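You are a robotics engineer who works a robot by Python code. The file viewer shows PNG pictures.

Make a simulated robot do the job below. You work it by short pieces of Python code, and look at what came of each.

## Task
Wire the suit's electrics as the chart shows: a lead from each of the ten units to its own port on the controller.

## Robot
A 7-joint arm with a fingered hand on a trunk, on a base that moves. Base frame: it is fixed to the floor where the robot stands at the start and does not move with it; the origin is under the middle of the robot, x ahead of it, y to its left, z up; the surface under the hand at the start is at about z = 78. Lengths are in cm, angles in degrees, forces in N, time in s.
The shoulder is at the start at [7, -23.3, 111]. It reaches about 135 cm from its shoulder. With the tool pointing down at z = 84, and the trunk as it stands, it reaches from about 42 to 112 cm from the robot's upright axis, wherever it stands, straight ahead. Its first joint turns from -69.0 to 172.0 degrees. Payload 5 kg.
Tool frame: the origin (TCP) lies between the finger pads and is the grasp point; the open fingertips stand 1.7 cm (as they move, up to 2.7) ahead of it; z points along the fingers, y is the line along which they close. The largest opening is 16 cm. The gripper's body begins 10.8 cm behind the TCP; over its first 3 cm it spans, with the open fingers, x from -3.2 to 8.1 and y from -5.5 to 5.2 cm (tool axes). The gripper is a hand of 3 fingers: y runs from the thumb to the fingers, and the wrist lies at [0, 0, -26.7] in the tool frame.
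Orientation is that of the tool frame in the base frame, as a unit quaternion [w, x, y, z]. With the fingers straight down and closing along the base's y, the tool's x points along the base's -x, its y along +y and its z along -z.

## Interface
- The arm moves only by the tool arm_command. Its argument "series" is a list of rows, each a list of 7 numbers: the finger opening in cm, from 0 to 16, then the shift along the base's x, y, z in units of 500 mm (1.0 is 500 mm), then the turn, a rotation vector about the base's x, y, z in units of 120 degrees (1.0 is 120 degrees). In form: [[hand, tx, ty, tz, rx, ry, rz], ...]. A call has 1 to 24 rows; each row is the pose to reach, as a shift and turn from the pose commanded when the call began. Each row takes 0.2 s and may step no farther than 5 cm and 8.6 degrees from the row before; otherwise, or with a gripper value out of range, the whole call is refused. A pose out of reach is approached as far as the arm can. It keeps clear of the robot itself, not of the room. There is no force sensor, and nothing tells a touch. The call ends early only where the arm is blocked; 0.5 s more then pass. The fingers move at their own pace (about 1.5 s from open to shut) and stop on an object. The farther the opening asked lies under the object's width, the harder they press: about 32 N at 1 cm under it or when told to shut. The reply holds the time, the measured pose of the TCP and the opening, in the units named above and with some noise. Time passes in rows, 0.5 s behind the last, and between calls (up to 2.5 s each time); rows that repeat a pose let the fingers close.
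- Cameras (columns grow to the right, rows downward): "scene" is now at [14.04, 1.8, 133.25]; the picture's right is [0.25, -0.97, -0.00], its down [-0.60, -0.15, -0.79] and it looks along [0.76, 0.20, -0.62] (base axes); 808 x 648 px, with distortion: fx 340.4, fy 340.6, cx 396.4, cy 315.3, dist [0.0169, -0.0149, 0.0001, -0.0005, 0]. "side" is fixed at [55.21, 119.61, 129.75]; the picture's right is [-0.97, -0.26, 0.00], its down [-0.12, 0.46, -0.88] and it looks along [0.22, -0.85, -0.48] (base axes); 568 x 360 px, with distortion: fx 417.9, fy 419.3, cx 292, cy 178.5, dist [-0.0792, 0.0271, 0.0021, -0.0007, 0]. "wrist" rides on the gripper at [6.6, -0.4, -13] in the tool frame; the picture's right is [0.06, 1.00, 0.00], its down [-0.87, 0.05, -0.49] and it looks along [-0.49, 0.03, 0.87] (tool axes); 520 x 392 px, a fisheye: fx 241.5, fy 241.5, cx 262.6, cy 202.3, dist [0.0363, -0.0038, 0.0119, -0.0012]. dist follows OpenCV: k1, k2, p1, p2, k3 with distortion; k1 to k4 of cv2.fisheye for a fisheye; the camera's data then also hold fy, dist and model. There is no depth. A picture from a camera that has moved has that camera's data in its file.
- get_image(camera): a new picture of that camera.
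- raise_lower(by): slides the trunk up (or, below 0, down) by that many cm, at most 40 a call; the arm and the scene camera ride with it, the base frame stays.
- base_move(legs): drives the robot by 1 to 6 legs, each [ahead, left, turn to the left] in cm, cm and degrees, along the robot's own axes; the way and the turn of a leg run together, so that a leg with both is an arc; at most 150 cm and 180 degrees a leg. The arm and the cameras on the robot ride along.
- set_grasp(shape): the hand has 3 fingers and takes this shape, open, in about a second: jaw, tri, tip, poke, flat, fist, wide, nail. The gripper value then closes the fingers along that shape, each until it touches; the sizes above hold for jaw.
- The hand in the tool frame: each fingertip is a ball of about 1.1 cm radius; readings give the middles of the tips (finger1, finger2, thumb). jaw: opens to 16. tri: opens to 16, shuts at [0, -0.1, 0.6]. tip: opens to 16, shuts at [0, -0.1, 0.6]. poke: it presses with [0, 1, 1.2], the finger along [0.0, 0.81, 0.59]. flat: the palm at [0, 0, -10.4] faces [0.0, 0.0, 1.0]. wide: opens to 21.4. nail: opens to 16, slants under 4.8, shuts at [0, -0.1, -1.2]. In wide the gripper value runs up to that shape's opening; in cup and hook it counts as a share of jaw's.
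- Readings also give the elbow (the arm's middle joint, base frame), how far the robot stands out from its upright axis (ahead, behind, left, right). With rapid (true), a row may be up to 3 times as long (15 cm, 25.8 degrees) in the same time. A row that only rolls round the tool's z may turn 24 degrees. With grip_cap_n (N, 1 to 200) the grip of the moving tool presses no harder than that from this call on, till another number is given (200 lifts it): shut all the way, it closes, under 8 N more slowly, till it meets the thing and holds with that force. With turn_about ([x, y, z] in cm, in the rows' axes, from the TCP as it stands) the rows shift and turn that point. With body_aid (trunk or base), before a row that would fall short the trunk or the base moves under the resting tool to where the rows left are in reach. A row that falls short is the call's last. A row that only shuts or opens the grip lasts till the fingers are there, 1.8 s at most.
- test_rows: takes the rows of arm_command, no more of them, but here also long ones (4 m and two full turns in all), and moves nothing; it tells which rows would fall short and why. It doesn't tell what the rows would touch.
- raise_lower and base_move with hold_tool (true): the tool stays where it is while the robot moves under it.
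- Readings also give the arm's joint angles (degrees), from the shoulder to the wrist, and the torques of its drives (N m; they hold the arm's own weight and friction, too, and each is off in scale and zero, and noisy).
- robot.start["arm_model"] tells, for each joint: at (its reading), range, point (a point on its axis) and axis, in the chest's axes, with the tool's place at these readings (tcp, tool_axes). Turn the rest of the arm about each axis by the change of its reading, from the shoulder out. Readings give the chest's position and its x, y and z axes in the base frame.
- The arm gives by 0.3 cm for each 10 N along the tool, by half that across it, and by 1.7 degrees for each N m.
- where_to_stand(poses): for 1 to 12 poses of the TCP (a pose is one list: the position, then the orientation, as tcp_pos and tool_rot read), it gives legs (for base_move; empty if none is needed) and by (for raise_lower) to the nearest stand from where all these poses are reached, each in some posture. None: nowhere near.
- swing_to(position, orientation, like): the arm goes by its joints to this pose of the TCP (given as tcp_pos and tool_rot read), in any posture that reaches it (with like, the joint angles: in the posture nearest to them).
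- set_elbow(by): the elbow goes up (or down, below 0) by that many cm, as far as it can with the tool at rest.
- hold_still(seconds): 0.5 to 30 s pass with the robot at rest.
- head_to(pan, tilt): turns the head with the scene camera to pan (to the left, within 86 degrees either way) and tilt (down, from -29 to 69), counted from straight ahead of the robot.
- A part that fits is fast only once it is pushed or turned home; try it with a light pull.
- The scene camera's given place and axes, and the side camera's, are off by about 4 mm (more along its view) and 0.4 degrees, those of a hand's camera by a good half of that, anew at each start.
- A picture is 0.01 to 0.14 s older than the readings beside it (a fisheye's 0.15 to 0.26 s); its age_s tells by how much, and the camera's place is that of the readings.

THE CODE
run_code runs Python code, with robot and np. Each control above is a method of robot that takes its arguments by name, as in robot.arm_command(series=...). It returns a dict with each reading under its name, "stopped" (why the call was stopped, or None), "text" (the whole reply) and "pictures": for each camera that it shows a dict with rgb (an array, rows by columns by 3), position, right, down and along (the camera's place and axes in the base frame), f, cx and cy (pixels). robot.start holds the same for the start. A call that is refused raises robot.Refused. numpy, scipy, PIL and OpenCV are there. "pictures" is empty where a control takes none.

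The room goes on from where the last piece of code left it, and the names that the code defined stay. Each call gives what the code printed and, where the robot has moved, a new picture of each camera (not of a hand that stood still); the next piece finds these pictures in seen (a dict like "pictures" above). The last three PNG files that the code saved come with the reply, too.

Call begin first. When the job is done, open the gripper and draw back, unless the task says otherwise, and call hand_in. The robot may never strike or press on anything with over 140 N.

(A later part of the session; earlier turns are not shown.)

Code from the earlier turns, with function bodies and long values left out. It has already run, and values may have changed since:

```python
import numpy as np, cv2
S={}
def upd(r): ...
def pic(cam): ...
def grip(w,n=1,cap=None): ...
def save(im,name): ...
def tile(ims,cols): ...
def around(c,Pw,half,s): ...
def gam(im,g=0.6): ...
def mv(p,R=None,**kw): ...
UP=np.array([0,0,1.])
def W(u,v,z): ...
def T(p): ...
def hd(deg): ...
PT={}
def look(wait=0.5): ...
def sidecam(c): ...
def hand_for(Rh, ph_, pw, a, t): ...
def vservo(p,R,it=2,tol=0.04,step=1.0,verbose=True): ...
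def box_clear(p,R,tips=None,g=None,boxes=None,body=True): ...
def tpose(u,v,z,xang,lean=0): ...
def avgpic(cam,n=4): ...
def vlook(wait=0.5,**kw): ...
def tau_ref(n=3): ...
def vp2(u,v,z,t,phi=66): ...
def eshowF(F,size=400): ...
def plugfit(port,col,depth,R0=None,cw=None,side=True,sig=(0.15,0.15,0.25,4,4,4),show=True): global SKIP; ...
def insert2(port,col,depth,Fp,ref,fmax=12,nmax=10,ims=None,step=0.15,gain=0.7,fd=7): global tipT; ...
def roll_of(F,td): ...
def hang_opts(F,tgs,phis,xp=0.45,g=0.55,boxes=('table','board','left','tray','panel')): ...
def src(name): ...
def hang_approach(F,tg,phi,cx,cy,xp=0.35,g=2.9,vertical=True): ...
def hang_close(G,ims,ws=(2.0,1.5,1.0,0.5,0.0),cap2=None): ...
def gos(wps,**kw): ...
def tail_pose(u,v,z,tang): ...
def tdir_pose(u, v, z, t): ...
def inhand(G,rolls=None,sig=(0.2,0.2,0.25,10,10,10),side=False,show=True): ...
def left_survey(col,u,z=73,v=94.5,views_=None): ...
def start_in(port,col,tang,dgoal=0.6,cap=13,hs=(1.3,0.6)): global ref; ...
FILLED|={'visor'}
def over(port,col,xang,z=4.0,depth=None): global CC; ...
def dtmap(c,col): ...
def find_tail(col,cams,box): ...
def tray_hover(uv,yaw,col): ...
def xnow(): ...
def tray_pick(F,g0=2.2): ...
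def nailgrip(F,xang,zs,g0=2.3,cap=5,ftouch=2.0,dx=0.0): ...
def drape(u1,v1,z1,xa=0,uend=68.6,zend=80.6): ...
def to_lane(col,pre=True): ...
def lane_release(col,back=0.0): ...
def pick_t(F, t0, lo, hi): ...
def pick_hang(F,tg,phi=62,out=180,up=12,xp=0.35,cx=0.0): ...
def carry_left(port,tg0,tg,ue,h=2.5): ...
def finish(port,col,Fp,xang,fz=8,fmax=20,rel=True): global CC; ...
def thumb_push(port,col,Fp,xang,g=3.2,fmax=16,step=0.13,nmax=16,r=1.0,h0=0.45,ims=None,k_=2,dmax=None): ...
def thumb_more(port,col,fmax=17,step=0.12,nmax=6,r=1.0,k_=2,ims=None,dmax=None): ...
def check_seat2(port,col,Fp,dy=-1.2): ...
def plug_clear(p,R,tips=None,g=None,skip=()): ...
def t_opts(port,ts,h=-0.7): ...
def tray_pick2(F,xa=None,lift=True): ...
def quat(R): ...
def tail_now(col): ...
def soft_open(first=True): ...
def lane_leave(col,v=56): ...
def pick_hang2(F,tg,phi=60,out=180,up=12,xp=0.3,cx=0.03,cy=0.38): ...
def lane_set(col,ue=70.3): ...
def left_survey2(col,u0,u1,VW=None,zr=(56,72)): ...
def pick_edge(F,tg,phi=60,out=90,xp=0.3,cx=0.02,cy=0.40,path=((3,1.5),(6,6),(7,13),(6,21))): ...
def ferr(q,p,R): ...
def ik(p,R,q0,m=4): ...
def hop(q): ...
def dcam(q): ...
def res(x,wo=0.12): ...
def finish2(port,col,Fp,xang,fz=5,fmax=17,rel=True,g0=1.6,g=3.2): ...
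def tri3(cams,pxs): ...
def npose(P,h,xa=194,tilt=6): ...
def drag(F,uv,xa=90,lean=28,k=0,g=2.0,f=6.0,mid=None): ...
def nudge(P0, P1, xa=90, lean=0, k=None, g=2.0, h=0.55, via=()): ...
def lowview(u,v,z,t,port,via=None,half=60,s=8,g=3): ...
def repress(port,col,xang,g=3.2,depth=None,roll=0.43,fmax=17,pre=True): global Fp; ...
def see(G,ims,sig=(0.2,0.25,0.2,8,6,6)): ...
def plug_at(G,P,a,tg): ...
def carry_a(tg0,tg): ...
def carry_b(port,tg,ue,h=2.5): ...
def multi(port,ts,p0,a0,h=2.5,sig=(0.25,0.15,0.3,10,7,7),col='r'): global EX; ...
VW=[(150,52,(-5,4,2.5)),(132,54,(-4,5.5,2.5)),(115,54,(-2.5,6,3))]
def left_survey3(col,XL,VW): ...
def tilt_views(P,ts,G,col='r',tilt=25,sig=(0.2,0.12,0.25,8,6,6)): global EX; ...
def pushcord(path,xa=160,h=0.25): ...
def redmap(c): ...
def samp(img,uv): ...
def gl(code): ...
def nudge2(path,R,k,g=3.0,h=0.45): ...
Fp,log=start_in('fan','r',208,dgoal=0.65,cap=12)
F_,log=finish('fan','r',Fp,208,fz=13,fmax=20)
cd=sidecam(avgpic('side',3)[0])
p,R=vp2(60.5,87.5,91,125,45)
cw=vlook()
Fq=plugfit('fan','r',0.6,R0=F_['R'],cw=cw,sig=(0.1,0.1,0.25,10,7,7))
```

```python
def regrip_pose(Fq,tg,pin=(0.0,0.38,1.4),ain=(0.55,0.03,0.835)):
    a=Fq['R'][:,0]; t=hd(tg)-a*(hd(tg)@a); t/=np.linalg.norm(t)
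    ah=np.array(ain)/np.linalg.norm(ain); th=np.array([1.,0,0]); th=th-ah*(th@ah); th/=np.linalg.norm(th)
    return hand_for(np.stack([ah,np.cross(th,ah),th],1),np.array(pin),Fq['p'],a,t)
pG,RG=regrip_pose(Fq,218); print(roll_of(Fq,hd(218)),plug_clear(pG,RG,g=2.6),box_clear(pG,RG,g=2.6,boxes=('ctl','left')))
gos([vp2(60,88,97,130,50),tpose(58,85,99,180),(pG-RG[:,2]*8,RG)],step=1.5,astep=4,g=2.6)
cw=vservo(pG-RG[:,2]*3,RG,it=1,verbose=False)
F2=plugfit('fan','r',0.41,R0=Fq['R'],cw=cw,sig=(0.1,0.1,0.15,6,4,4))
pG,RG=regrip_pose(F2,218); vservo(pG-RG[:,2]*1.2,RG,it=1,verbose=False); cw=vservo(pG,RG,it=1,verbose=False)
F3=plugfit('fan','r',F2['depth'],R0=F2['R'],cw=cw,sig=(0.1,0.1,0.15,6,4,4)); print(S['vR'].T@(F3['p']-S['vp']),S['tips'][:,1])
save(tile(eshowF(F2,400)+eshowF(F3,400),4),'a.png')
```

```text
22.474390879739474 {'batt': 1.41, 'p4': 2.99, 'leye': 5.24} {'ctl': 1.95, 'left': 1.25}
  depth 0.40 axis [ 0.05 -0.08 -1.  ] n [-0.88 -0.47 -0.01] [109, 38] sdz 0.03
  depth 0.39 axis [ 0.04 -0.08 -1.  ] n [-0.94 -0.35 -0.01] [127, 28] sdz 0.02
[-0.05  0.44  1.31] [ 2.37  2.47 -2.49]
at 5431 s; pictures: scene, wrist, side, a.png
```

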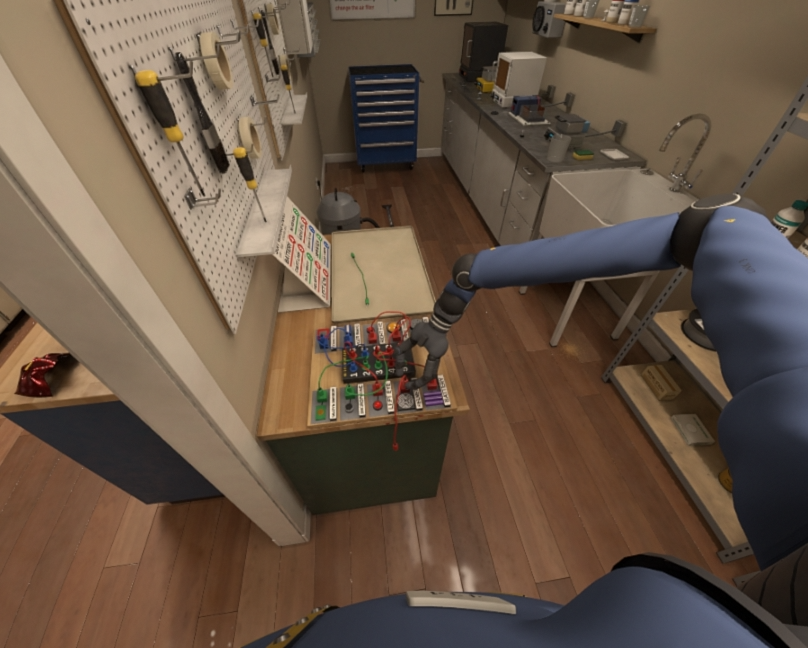

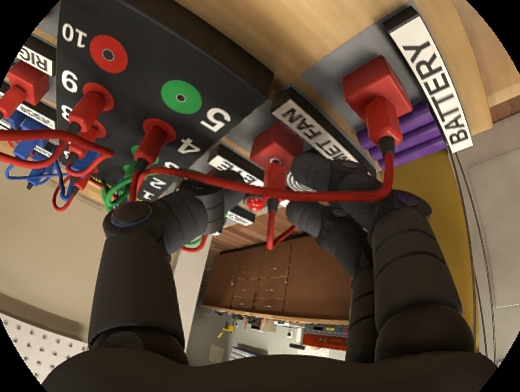

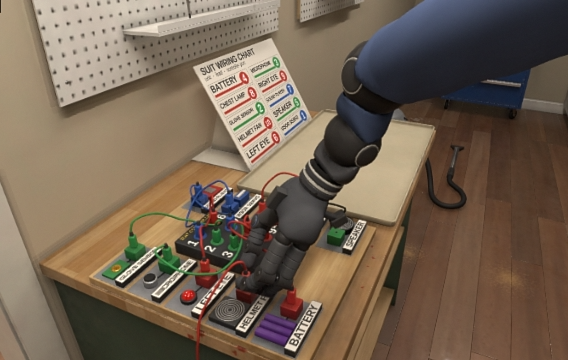

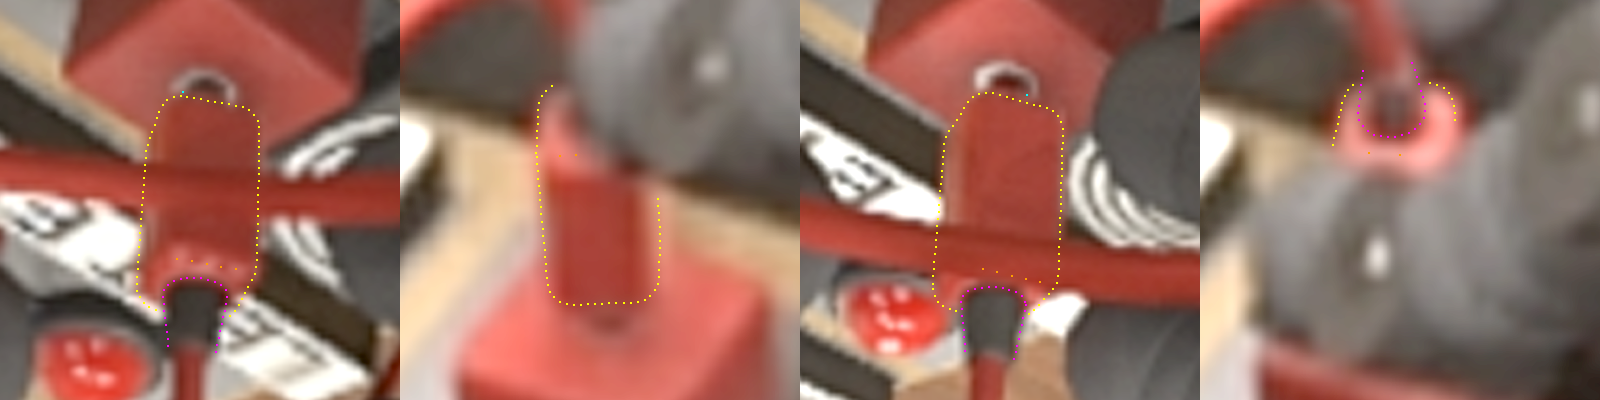

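```python
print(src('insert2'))
mv(S['cp']+S['cR']@np.array([0.03,0.1,0]))
for w in (1.6,1.1,0.6):
    grip(w,1,cap=4); look(); print(S['tips'][:,1])
grip(0,2,cap=6); cw=vlook(); print(S['tips'][:,1])
Fp=plugfit('fan','r',F3['depth'],R0=F3['R'],cw=cw,sig=(0.1,0.1,0.15,6,5,5)); print(S['vR'].T@(Fp['p']-S['vp']),S['vR'].T@Fp['R'][:,0])
save(tile(eshowF(Fp,400),2),'a.png')
```

```text
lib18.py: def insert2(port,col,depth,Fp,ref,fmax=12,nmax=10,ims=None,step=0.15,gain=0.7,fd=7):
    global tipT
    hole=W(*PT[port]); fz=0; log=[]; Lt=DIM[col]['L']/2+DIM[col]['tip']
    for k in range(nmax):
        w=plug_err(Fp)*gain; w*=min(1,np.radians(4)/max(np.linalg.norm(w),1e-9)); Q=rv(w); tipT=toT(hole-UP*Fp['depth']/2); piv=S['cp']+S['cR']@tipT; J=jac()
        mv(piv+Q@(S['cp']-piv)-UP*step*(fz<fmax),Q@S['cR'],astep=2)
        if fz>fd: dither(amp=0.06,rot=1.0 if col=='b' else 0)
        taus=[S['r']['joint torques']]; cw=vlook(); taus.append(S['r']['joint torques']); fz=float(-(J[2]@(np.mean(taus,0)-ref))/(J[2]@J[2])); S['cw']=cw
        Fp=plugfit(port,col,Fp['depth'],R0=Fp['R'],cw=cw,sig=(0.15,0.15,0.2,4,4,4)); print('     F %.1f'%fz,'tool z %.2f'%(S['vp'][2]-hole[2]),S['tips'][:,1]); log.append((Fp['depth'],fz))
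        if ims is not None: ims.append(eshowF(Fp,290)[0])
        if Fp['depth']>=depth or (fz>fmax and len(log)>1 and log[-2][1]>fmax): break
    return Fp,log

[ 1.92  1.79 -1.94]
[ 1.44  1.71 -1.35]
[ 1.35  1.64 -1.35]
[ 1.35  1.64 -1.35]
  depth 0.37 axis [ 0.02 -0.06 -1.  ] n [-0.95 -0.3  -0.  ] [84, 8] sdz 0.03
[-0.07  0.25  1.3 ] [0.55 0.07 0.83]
at 5436 s; pictures: scene, wrist, side, a.png
```

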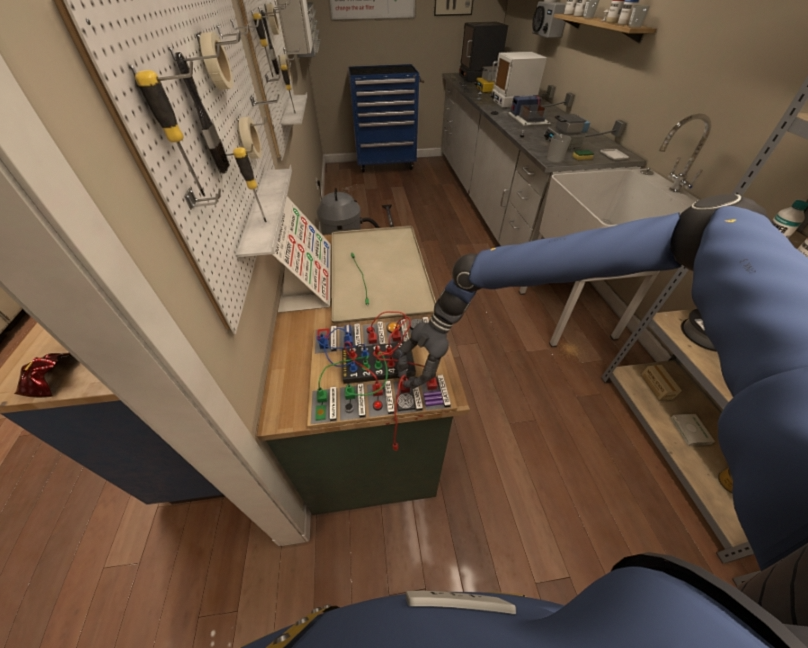

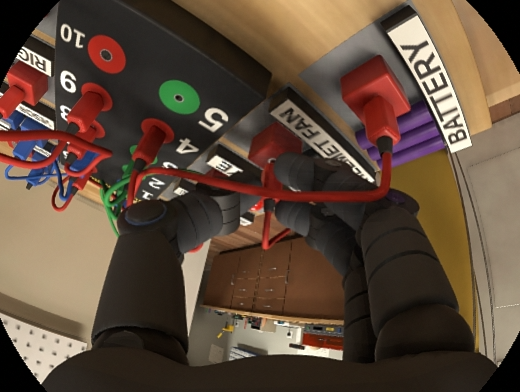

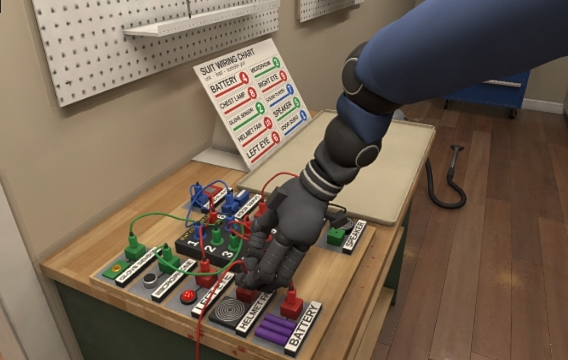

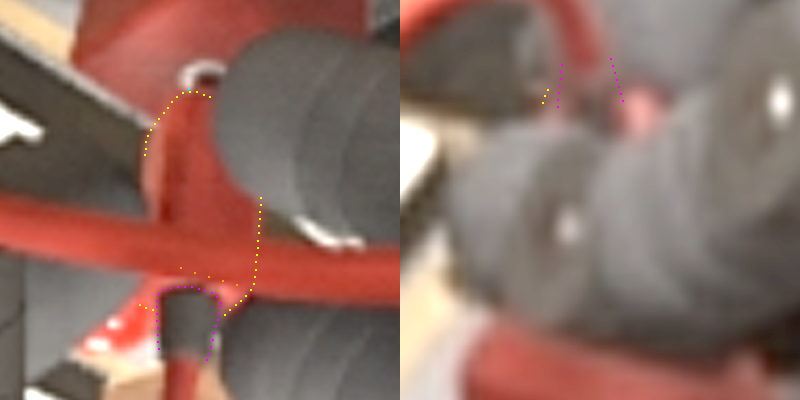

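```python
ref=tau_ref(2); S['ref']=ref; ims=[]
grip(0,2,cap=10)
Fp,log=insert2('fan','r',2,Fp,ref,fmax=12,nmax=2,ims=ims,step=0.0,gain=0.9,fd=30)
grip(0,2,cap=14)
Fp,log=insert2('fan','r',0.75,Fp,ref,fmax=15,nmax=8,ims=ims,step=0.15,fd=7)
save(tile(ims,5),'a.png')
```

```text
depth 0.25 axis [ 0.02 -0.05 -1.  ] n [-0.95 -0.31 -0.  ] [68, 6] sdz 0.04
     F -0.4 tool z 2.96 [ 0.84  1.64 -1.27]
  depth 0.31 axis [ 0.01 -0.02 -1.  ] n [-0.96 -0.26  0.  ] [58, 6] sdz 0.04
     F -0.7 tool z 2.95 [ 0.81  1.64 -1.08]
  depth 0.43 axis [-0.02 -0.02 -1.  ] n [-0.97 -0.25  0.02] [46, 2] sdz 0.05
     F 0.8 tool z 2.93 [ 0.72  1.52 -1.02]
  depth 0.43 axis [ 0.    0.02 -1.  ] n [-0.97 -0.25 -0.01] [39, 2] sdz 0.06
     F 3.1 tool z 2.86 [ 0.72  1.52 -0.98]
  depth 0.45 axis [ 0.02  0.01 -1.  ] n [-0.96 -0.27 -0.02] [41, 4] sdz 0.05
     F 6.2 tool z 2.82 [ 0.59  1.52 -0.98]
  depth 0.50 axis [ 0.01 -0.   -1.  ] n [-0.96 -0.29 -0.01] [43, 5] sdz 0.05
     F 6.1 tool z 2.59 [ 0.59  1.52 -0.98]
  depth 0.61 axis [ 0.    0.02 -1.  ] n [-0.97 -0.26 -0.01] [45, 8] sdz 0.04
     F 5.0 tool z 2.45 [ 0.59  1.52 -0.98]
  depth 0.73 axis [-0.   -0.01 -1.  ] n [-0.96 -0.27  0.01] [42, 5] sdz 0.05
     F 7.2 tool z 2.36 [ 0.59  1.52 -0.98]
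  depth 0.74 axis [-0.01 -0.01 -1.  ] n [-0.96 -0.27  0.01] [40, 5] sdz 0.04
     F 9.1 tool z 2.35 [ 0.61  1.52 -0.98]
  depth 0.81 axis [ 0.04  0.02 -1.  ] n [-0.96 -0.29 -0.04] [51, 6] sdz 0.05
     F 12.3 tool z 2.32 [ 0.61  1.52 -0.98]
at 5455 s; pictures: scene, wrist, side, a.png
```

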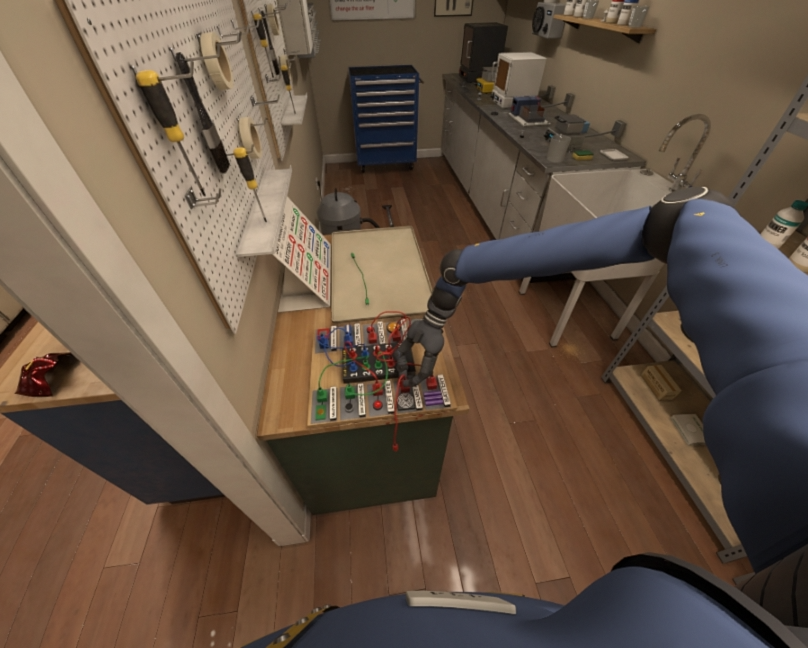

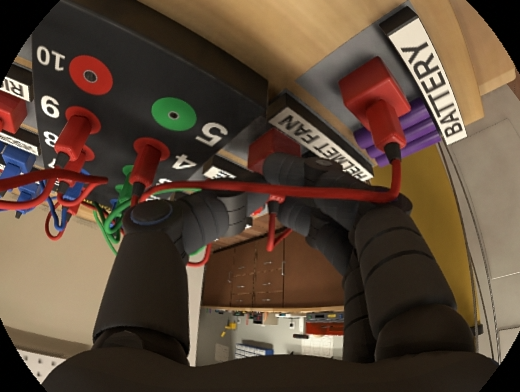

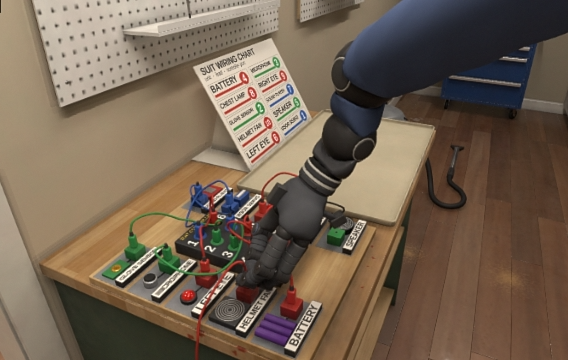

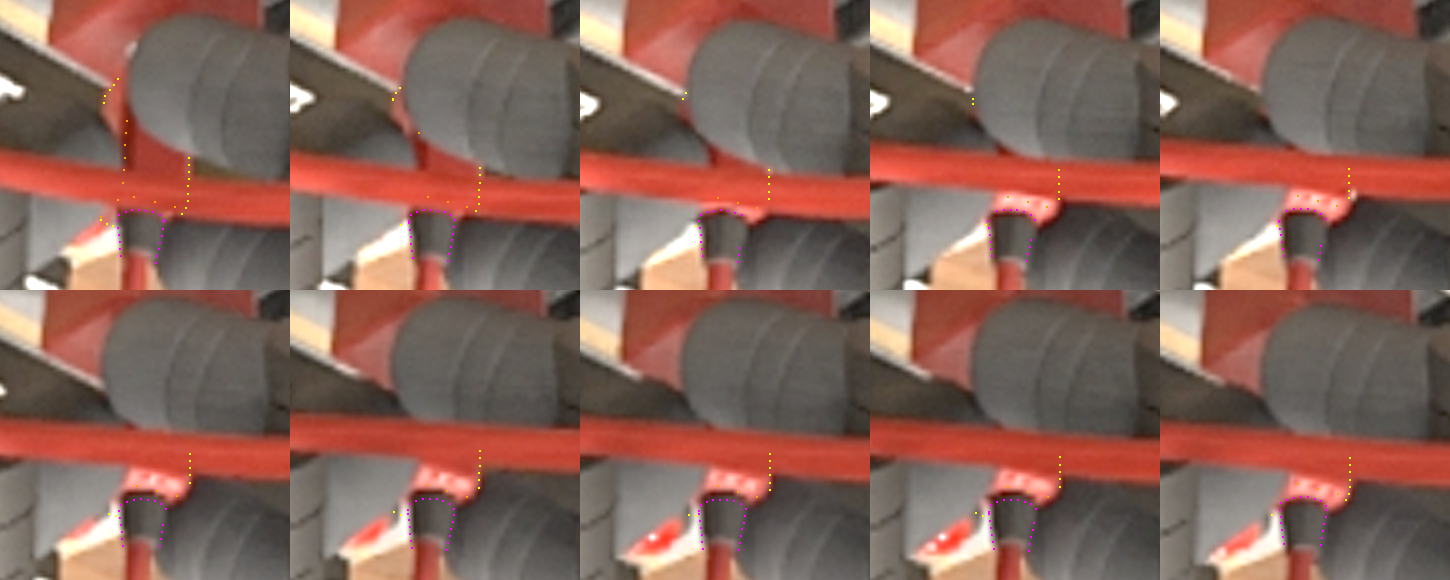

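```python
F_,log=finish2('fan','r',Fp,205,fz=12,g0=2.0,fmax=16)
```

```text
depth 0.90 axis [-0.02 -0.01 -1.  ] n [-0.99 -0.15  0.02] [100, 37] sdz 0.07
  depth 0.91 axis [-0.02 -0.01 -1.  ] n [-1.    0.    0.02] [90, 28] sdz 0.08
  depth 0.97 axis [-0.03 -0.   -1.  ] n [-0.82 -0.57  0.03] [79, 34] sdz 0.09
  d 0.55 F 1.1 [0.09 0.08] [-0.02 -2.69  0.57]
  d 0.62 F 2.9 [ 0.09 -0.02] [ 0.01 -2.8   0.55]
  d 0.66 F 4.7 [ 0.05 -0.09] [ 0.01 -2.85  0.55]
  d 0.71 F 7.0 [-0.1  -0.06] [ 0.08 -2.74  0.51]
  d 0.76 F 7.9 [-0.04 -0.06] [ 0.08 -2.74  0.51]
  d 0.70 F 10.6 [-0.02  0.04] [ 0.05 -2.68  0.37]
  d 0.83 F 12.9 [ 0.15 -0.  ] [-0.06 -2.71  0.5 ]
  d 0.84 F 15.4 [0.08 0.05] [-0.01 -2.67  0.46]
  d 0.86 F 18.3 [0.09 0.01] [-0.01 -2.67  0.46]
  depth 0.90 axis [-0.01 -0.07 -1.  ] n [-0.96 -0.28  0.03] [110, 0] sdz 0.09
  depth 0.80 axis [ 0.01 -0.04 -1.  ] n [-0.91  0.41 -0.03] [67, 0] sdz 0.12
  depth 0.90 axis [-0.01 -0.06 -1.  ] n [-0.38  0.92 -0.05] [106, 0] sdz 0.09
[64, 49, 64]
at 5485 s; pictures: scene, wrist, side, a.png, b.png
```

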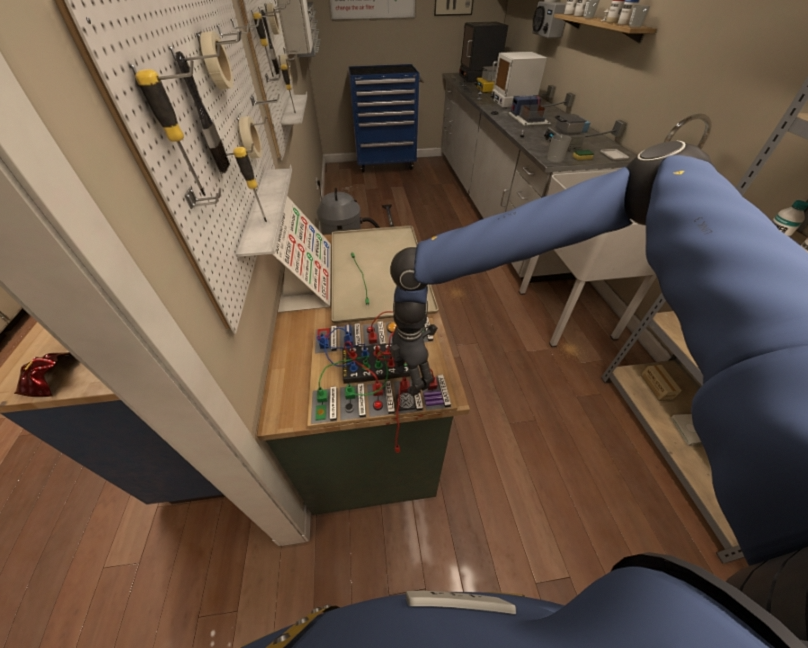

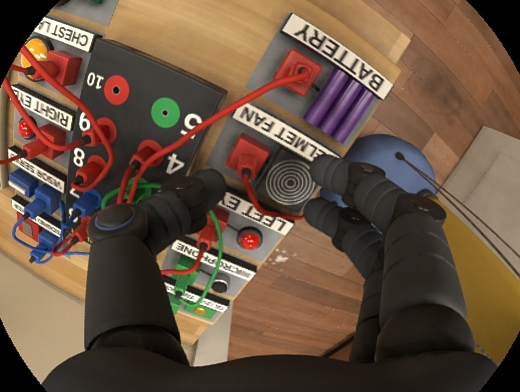

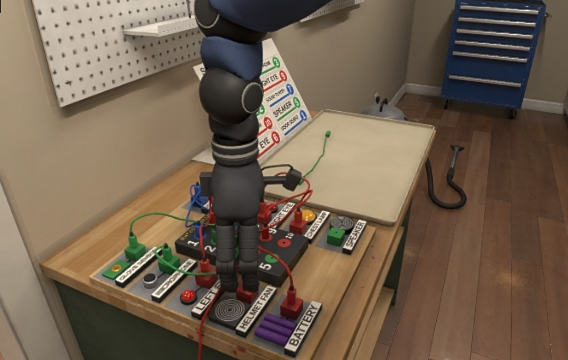

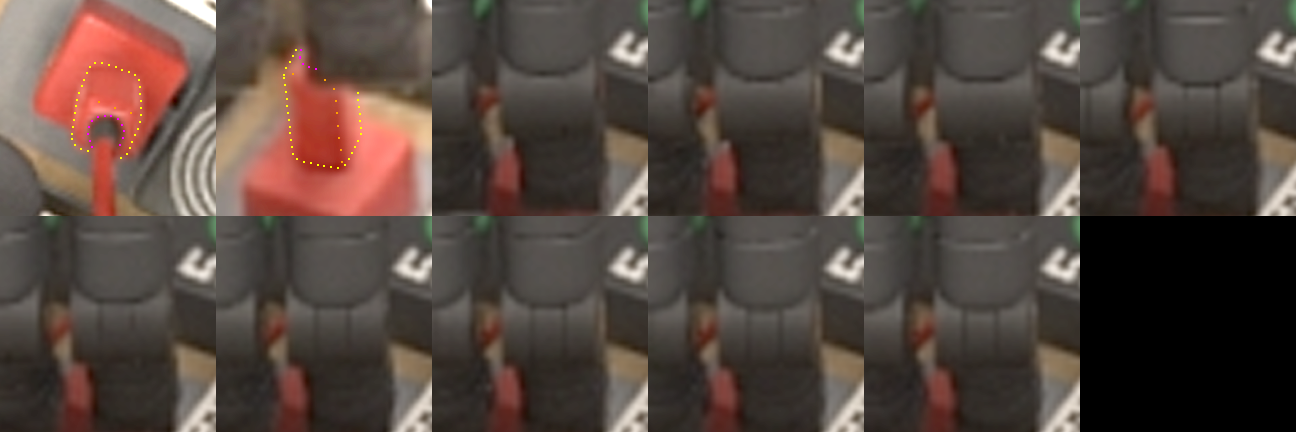

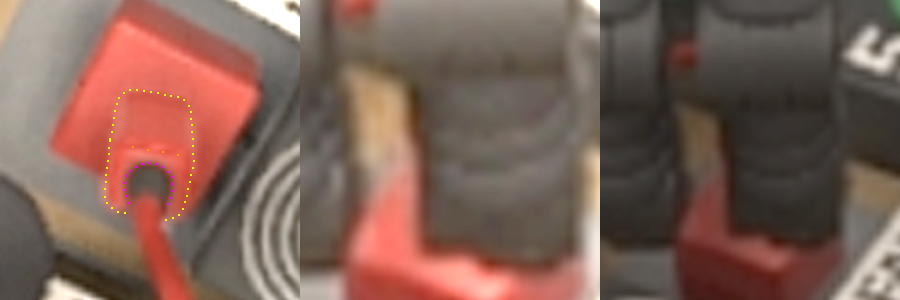

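```python
FILLED.add('fan')
print(FILLED)
upd(robot.hold_still(seconds=0.5))
print(T(S['cp']))
gos([(S['cp']+UP*10,S['cR']),tpose(58,96,100,160)],g=6,step=2.5,astep=5)
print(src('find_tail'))
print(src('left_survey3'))
```

```text
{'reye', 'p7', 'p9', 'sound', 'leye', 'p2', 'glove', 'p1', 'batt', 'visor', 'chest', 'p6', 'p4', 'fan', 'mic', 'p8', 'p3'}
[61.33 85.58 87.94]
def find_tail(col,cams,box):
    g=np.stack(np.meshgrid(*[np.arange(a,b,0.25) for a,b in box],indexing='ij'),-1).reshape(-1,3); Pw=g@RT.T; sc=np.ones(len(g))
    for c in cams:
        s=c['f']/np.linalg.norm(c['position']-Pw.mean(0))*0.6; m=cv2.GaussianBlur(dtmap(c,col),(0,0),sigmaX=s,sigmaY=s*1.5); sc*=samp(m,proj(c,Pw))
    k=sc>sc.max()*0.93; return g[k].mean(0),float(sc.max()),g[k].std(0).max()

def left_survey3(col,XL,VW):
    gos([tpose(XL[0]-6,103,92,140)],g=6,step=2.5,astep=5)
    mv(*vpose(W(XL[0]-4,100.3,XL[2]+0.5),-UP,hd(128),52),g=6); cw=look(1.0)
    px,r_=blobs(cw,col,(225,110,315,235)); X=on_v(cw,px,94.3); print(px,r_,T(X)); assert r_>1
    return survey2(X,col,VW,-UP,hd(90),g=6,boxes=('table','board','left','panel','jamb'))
at 5489 s; pictures: scene, wrist, side
```

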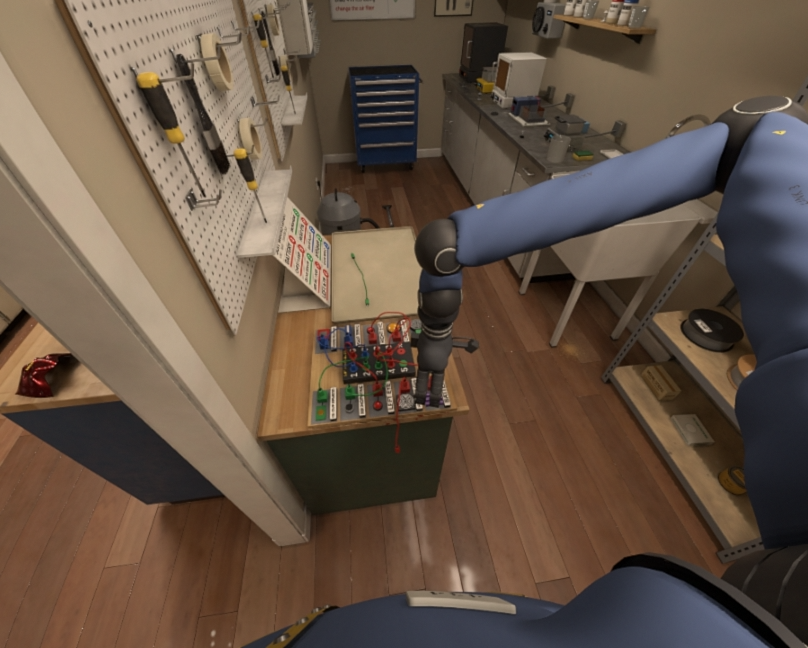

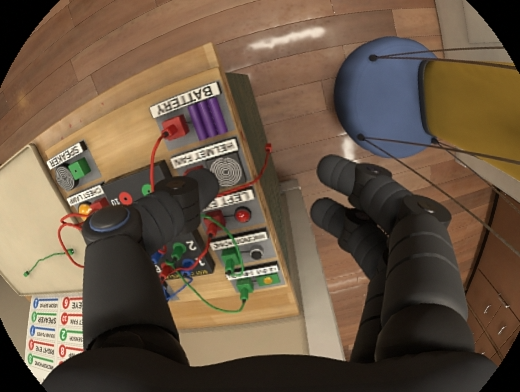

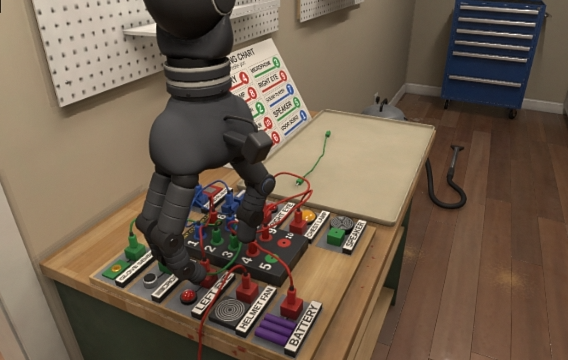

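```python
cs=pic('scene'); cw=look(0.6)
r=find_tail('r',[cs,cw],[(60,70),(88,99),(56,72)]); print(r)
XL=r[0]
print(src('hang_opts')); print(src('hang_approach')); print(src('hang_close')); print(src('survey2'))
save(tile([around(cs,W(*XL),25,8),around(cw,W(*XL),25,8)],2),'a.png')
```

```text
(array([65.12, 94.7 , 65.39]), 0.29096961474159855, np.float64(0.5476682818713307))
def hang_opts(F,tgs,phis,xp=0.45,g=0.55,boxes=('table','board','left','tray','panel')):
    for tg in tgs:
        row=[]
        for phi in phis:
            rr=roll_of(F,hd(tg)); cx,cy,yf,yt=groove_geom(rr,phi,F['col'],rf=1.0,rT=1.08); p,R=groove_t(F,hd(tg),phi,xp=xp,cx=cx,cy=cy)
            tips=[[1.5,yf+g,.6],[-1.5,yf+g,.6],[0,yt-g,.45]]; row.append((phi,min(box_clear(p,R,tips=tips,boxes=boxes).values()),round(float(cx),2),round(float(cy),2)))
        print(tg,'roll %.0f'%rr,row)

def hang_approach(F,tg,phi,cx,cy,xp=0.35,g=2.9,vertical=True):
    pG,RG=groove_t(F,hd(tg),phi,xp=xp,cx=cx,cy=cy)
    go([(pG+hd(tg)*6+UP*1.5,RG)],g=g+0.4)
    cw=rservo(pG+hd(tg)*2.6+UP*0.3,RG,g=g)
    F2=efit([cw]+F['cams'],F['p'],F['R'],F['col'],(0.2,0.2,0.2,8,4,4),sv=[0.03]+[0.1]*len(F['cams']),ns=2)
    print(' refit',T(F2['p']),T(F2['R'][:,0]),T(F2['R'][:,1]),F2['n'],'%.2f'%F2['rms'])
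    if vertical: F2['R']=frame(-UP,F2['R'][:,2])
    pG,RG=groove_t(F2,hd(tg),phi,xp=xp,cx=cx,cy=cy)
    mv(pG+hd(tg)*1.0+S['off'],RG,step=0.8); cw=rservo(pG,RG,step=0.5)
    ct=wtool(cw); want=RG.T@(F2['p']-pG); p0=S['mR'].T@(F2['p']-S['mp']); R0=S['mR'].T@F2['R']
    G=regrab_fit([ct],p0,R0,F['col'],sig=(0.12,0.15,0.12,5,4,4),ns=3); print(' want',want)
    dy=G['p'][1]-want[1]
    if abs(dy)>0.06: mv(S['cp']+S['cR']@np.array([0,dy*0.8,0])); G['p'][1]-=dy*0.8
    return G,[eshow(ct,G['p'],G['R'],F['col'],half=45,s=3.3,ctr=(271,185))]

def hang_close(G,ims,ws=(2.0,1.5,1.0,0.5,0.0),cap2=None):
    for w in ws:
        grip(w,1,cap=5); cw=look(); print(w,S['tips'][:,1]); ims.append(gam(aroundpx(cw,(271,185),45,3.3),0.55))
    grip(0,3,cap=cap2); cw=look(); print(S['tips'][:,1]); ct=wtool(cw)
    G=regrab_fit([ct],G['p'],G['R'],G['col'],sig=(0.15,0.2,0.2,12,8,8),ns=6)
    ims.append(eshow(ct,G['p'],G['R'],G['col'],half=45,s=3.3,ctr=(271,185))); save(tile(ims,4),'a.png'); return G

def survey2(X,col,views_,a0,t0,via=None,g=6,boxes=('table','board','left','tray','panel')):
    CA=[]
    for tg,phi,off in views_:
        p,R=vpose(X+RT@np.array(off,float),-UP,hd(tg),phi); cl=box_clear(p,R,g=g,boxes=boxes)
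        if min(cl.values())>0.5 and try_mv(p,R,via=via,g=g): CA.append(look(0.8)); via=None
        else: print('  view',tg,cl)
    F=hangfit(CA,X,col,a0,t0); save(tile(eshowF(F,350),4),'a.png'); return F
at 5490 s; pictures: scene, wrist, side, a.png
```

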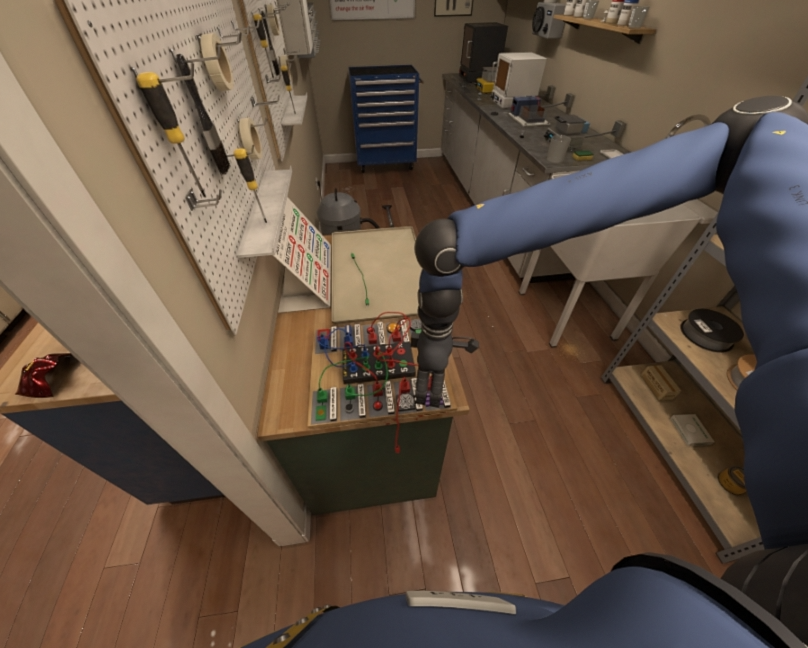

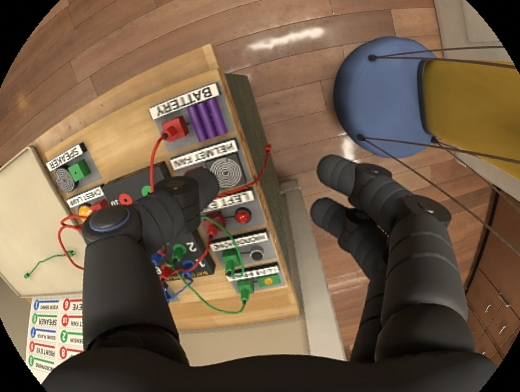

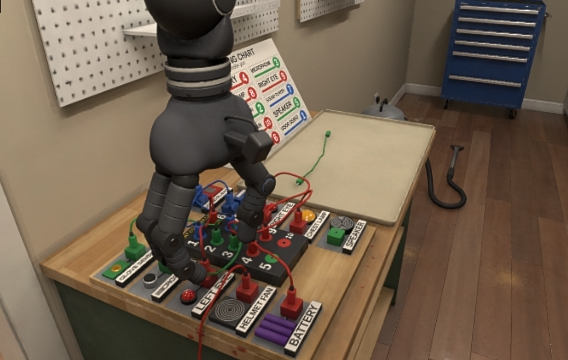

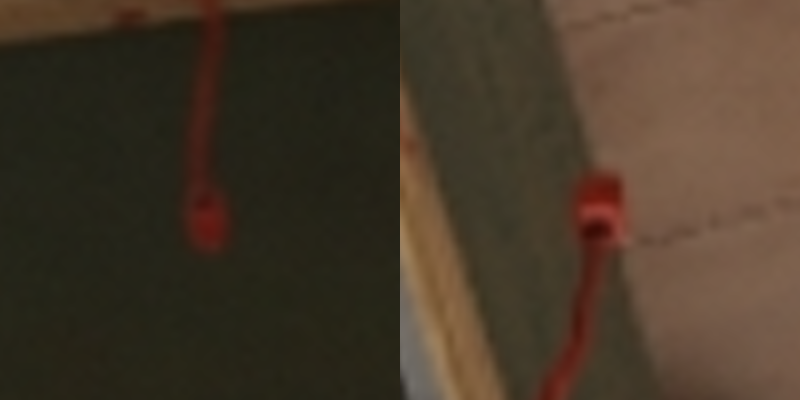

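```python
F=left_survey3('r',XL,VW)
print(T(F['p']),T(F['R'][:,0]),T(F['R'][:,1]),T(F['R'][:,2]))
hang_opts(F,range(90,171,10),(50,55,60),xp=0.4,boxes=('table','board','left','panel','jamb'))
```

```text
(264.0, 202.0) 8.595000267028809 [65.93 94.3  63.56]
 plug [65.49 94.93 63.95] a [-0.07  0.07 -1.  ] w [-0.98  0.17  0.08] [141, 138, 135] rms 0.19 sd [0.05 0.07 0.05 1.75 0.47 0.63] [326, 326, 326, 326, 259]
[65.49 94.93 63.95] [-0.07  0.07 -1.  ] [-0.98  0.17  0.08] [0.17 0.98 0.05]
90 roll 10 [(50, 3.22, -0.06, 0.1), (55, 3.11, -0.02, 0.12), (60, 3.04, 0.0, 0.15)]
100 roll 20 [(50, 3.57, -0.06, 0.17), (55, 3.45, -0.02, 0.21), (60, 3.34, 0.02, 0.25)]
110 roll 30 [(50, 3.49, -0.02, 0.28), (55, 3.45, 0.02, 0.33), (60, 3.4, 0.06, 0.36)]
120 roll 40 [(50, 3.06, 0.0, 0.35), (55, 3.03, 0.02, 0.38), (60, 2.71, 0.02, 0.43)]
130 roll 50 [(50, 2.69, 0.0, 0.36), (55, 2.4, -0.02, 0.39), (60, 1.79, -0.02, 0.42)]
140 roll 60 [(50, 1.56, 0.02, 0.29), (55, 1.3, -0.02, 0.33), (60, 0.82, -0.06, 0.36)]
150 roll 70 [(50, 0.52, 0.06, 0.18), (55, 0.2, 0.02, 0.22), (60, -0.37, -0.02, 0.25)]
160 roll 80 [(50, -0.78, 0.06, 0.09), (55, -1.18, 0.02, 0.13), (60, -1.59, 0.0, 0.15)]
170 roll 90 [(50, -2.37, 0.0, 0.07), (55, -2.61, 0.0, 0.1), (60, -2.86, 0.0, 0.13)]
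at 5500 s; pictures: scene, wrist, side, a.png
```

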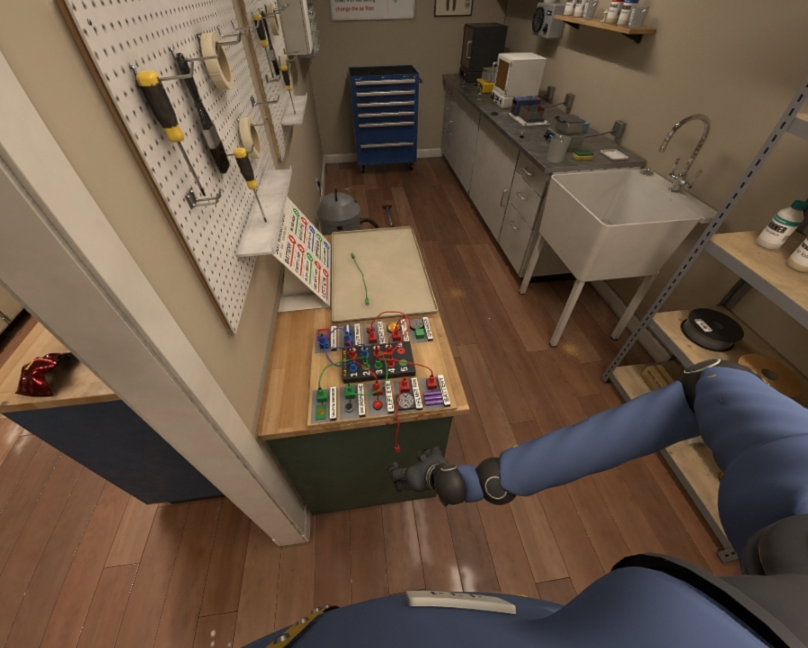

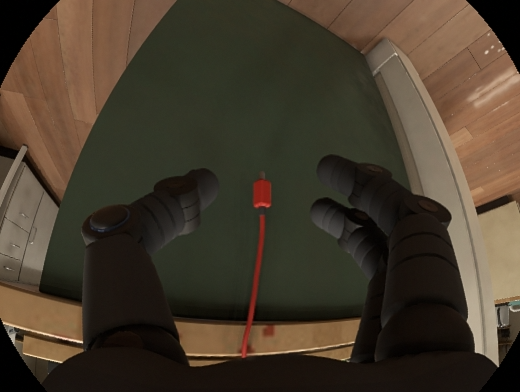

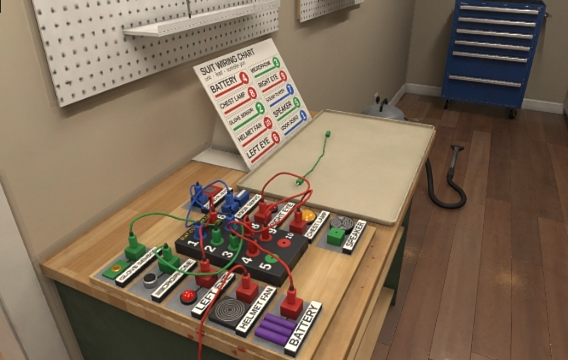

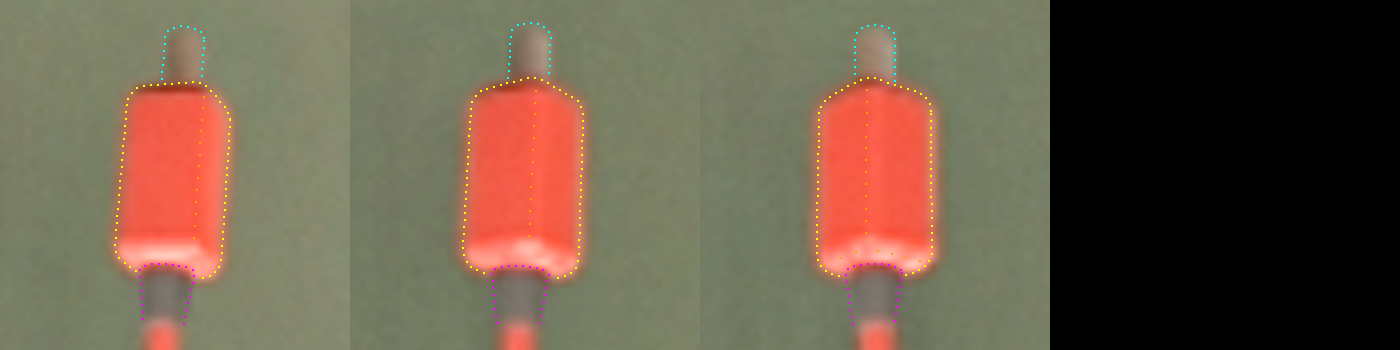

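```python
G,ims=hang_approach(F,105,55,0.0,0.27,xp=0.4,g=2.8,vertical=False)
G=hang_close(G,ims,ws=(1.7,1.2,0.7,0.0),cap2=5.5)
print(G['p'],G['R'])
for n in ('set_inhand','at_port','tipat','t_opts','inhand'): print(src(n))
```

```text
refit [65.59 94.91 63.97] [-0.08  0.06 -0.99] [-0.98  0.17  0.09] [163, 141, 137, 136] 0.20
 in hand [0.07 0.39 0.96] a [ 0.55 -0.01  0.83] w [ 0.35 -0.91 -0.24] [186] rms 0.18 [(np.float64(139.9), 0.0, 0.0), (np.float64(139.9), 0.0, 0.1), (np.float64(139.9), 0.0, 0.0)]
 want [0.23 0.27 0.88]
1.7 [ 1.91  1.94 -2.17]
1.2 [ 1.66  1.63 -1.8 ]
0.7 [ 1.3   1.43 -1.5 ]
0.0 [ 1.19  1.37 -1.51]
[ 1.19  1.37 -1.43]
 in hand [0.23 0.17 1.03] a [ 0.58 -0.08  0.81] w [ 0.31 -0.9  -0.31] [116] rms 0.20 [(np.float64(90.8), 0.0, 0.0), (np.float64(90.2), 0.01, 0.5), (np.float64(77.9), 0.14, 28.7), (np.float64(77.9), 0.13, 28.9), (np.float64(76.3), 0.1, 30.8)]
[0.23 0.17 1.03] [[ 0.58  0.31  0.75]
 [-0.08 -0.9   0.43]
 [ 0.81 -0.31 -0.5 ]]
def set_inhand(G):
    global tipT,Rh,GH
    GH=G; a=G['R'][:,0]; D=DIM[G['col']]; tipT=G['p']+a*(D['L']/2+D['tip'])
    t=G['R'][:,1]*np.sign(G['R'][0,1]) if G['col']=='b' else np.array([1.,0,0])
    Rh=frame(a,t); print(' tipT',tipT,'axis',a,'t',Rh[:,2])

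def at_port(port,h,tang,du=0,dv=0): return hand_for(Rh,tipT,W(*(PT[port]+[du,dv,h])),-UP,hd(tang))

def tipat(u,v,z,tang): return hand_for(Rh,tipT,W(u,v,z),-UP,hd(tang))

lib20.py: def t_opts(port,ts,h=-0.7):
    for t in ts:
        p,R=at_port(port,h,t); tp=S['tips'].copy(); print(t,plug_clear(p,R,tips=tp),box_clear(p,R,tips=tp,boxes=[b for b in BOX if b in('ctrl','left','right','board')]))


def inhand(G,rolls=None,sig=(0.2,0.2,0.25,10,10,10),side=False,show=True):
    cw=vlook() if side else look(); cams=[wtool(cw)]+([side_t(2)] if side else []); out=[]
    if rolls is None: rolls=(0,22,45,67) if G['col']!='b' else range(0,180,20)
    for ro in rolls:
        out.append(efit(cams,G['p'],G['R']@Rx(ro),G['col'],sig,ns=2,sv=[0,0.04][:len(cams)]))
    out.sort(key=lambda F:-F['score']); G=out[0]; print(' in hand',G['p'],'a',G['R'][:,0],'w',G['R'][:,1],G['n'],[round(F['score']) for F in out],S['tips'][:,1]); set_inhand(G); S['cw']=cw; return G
at 5516 s; pictures: scene, wrist, side, a.png
```

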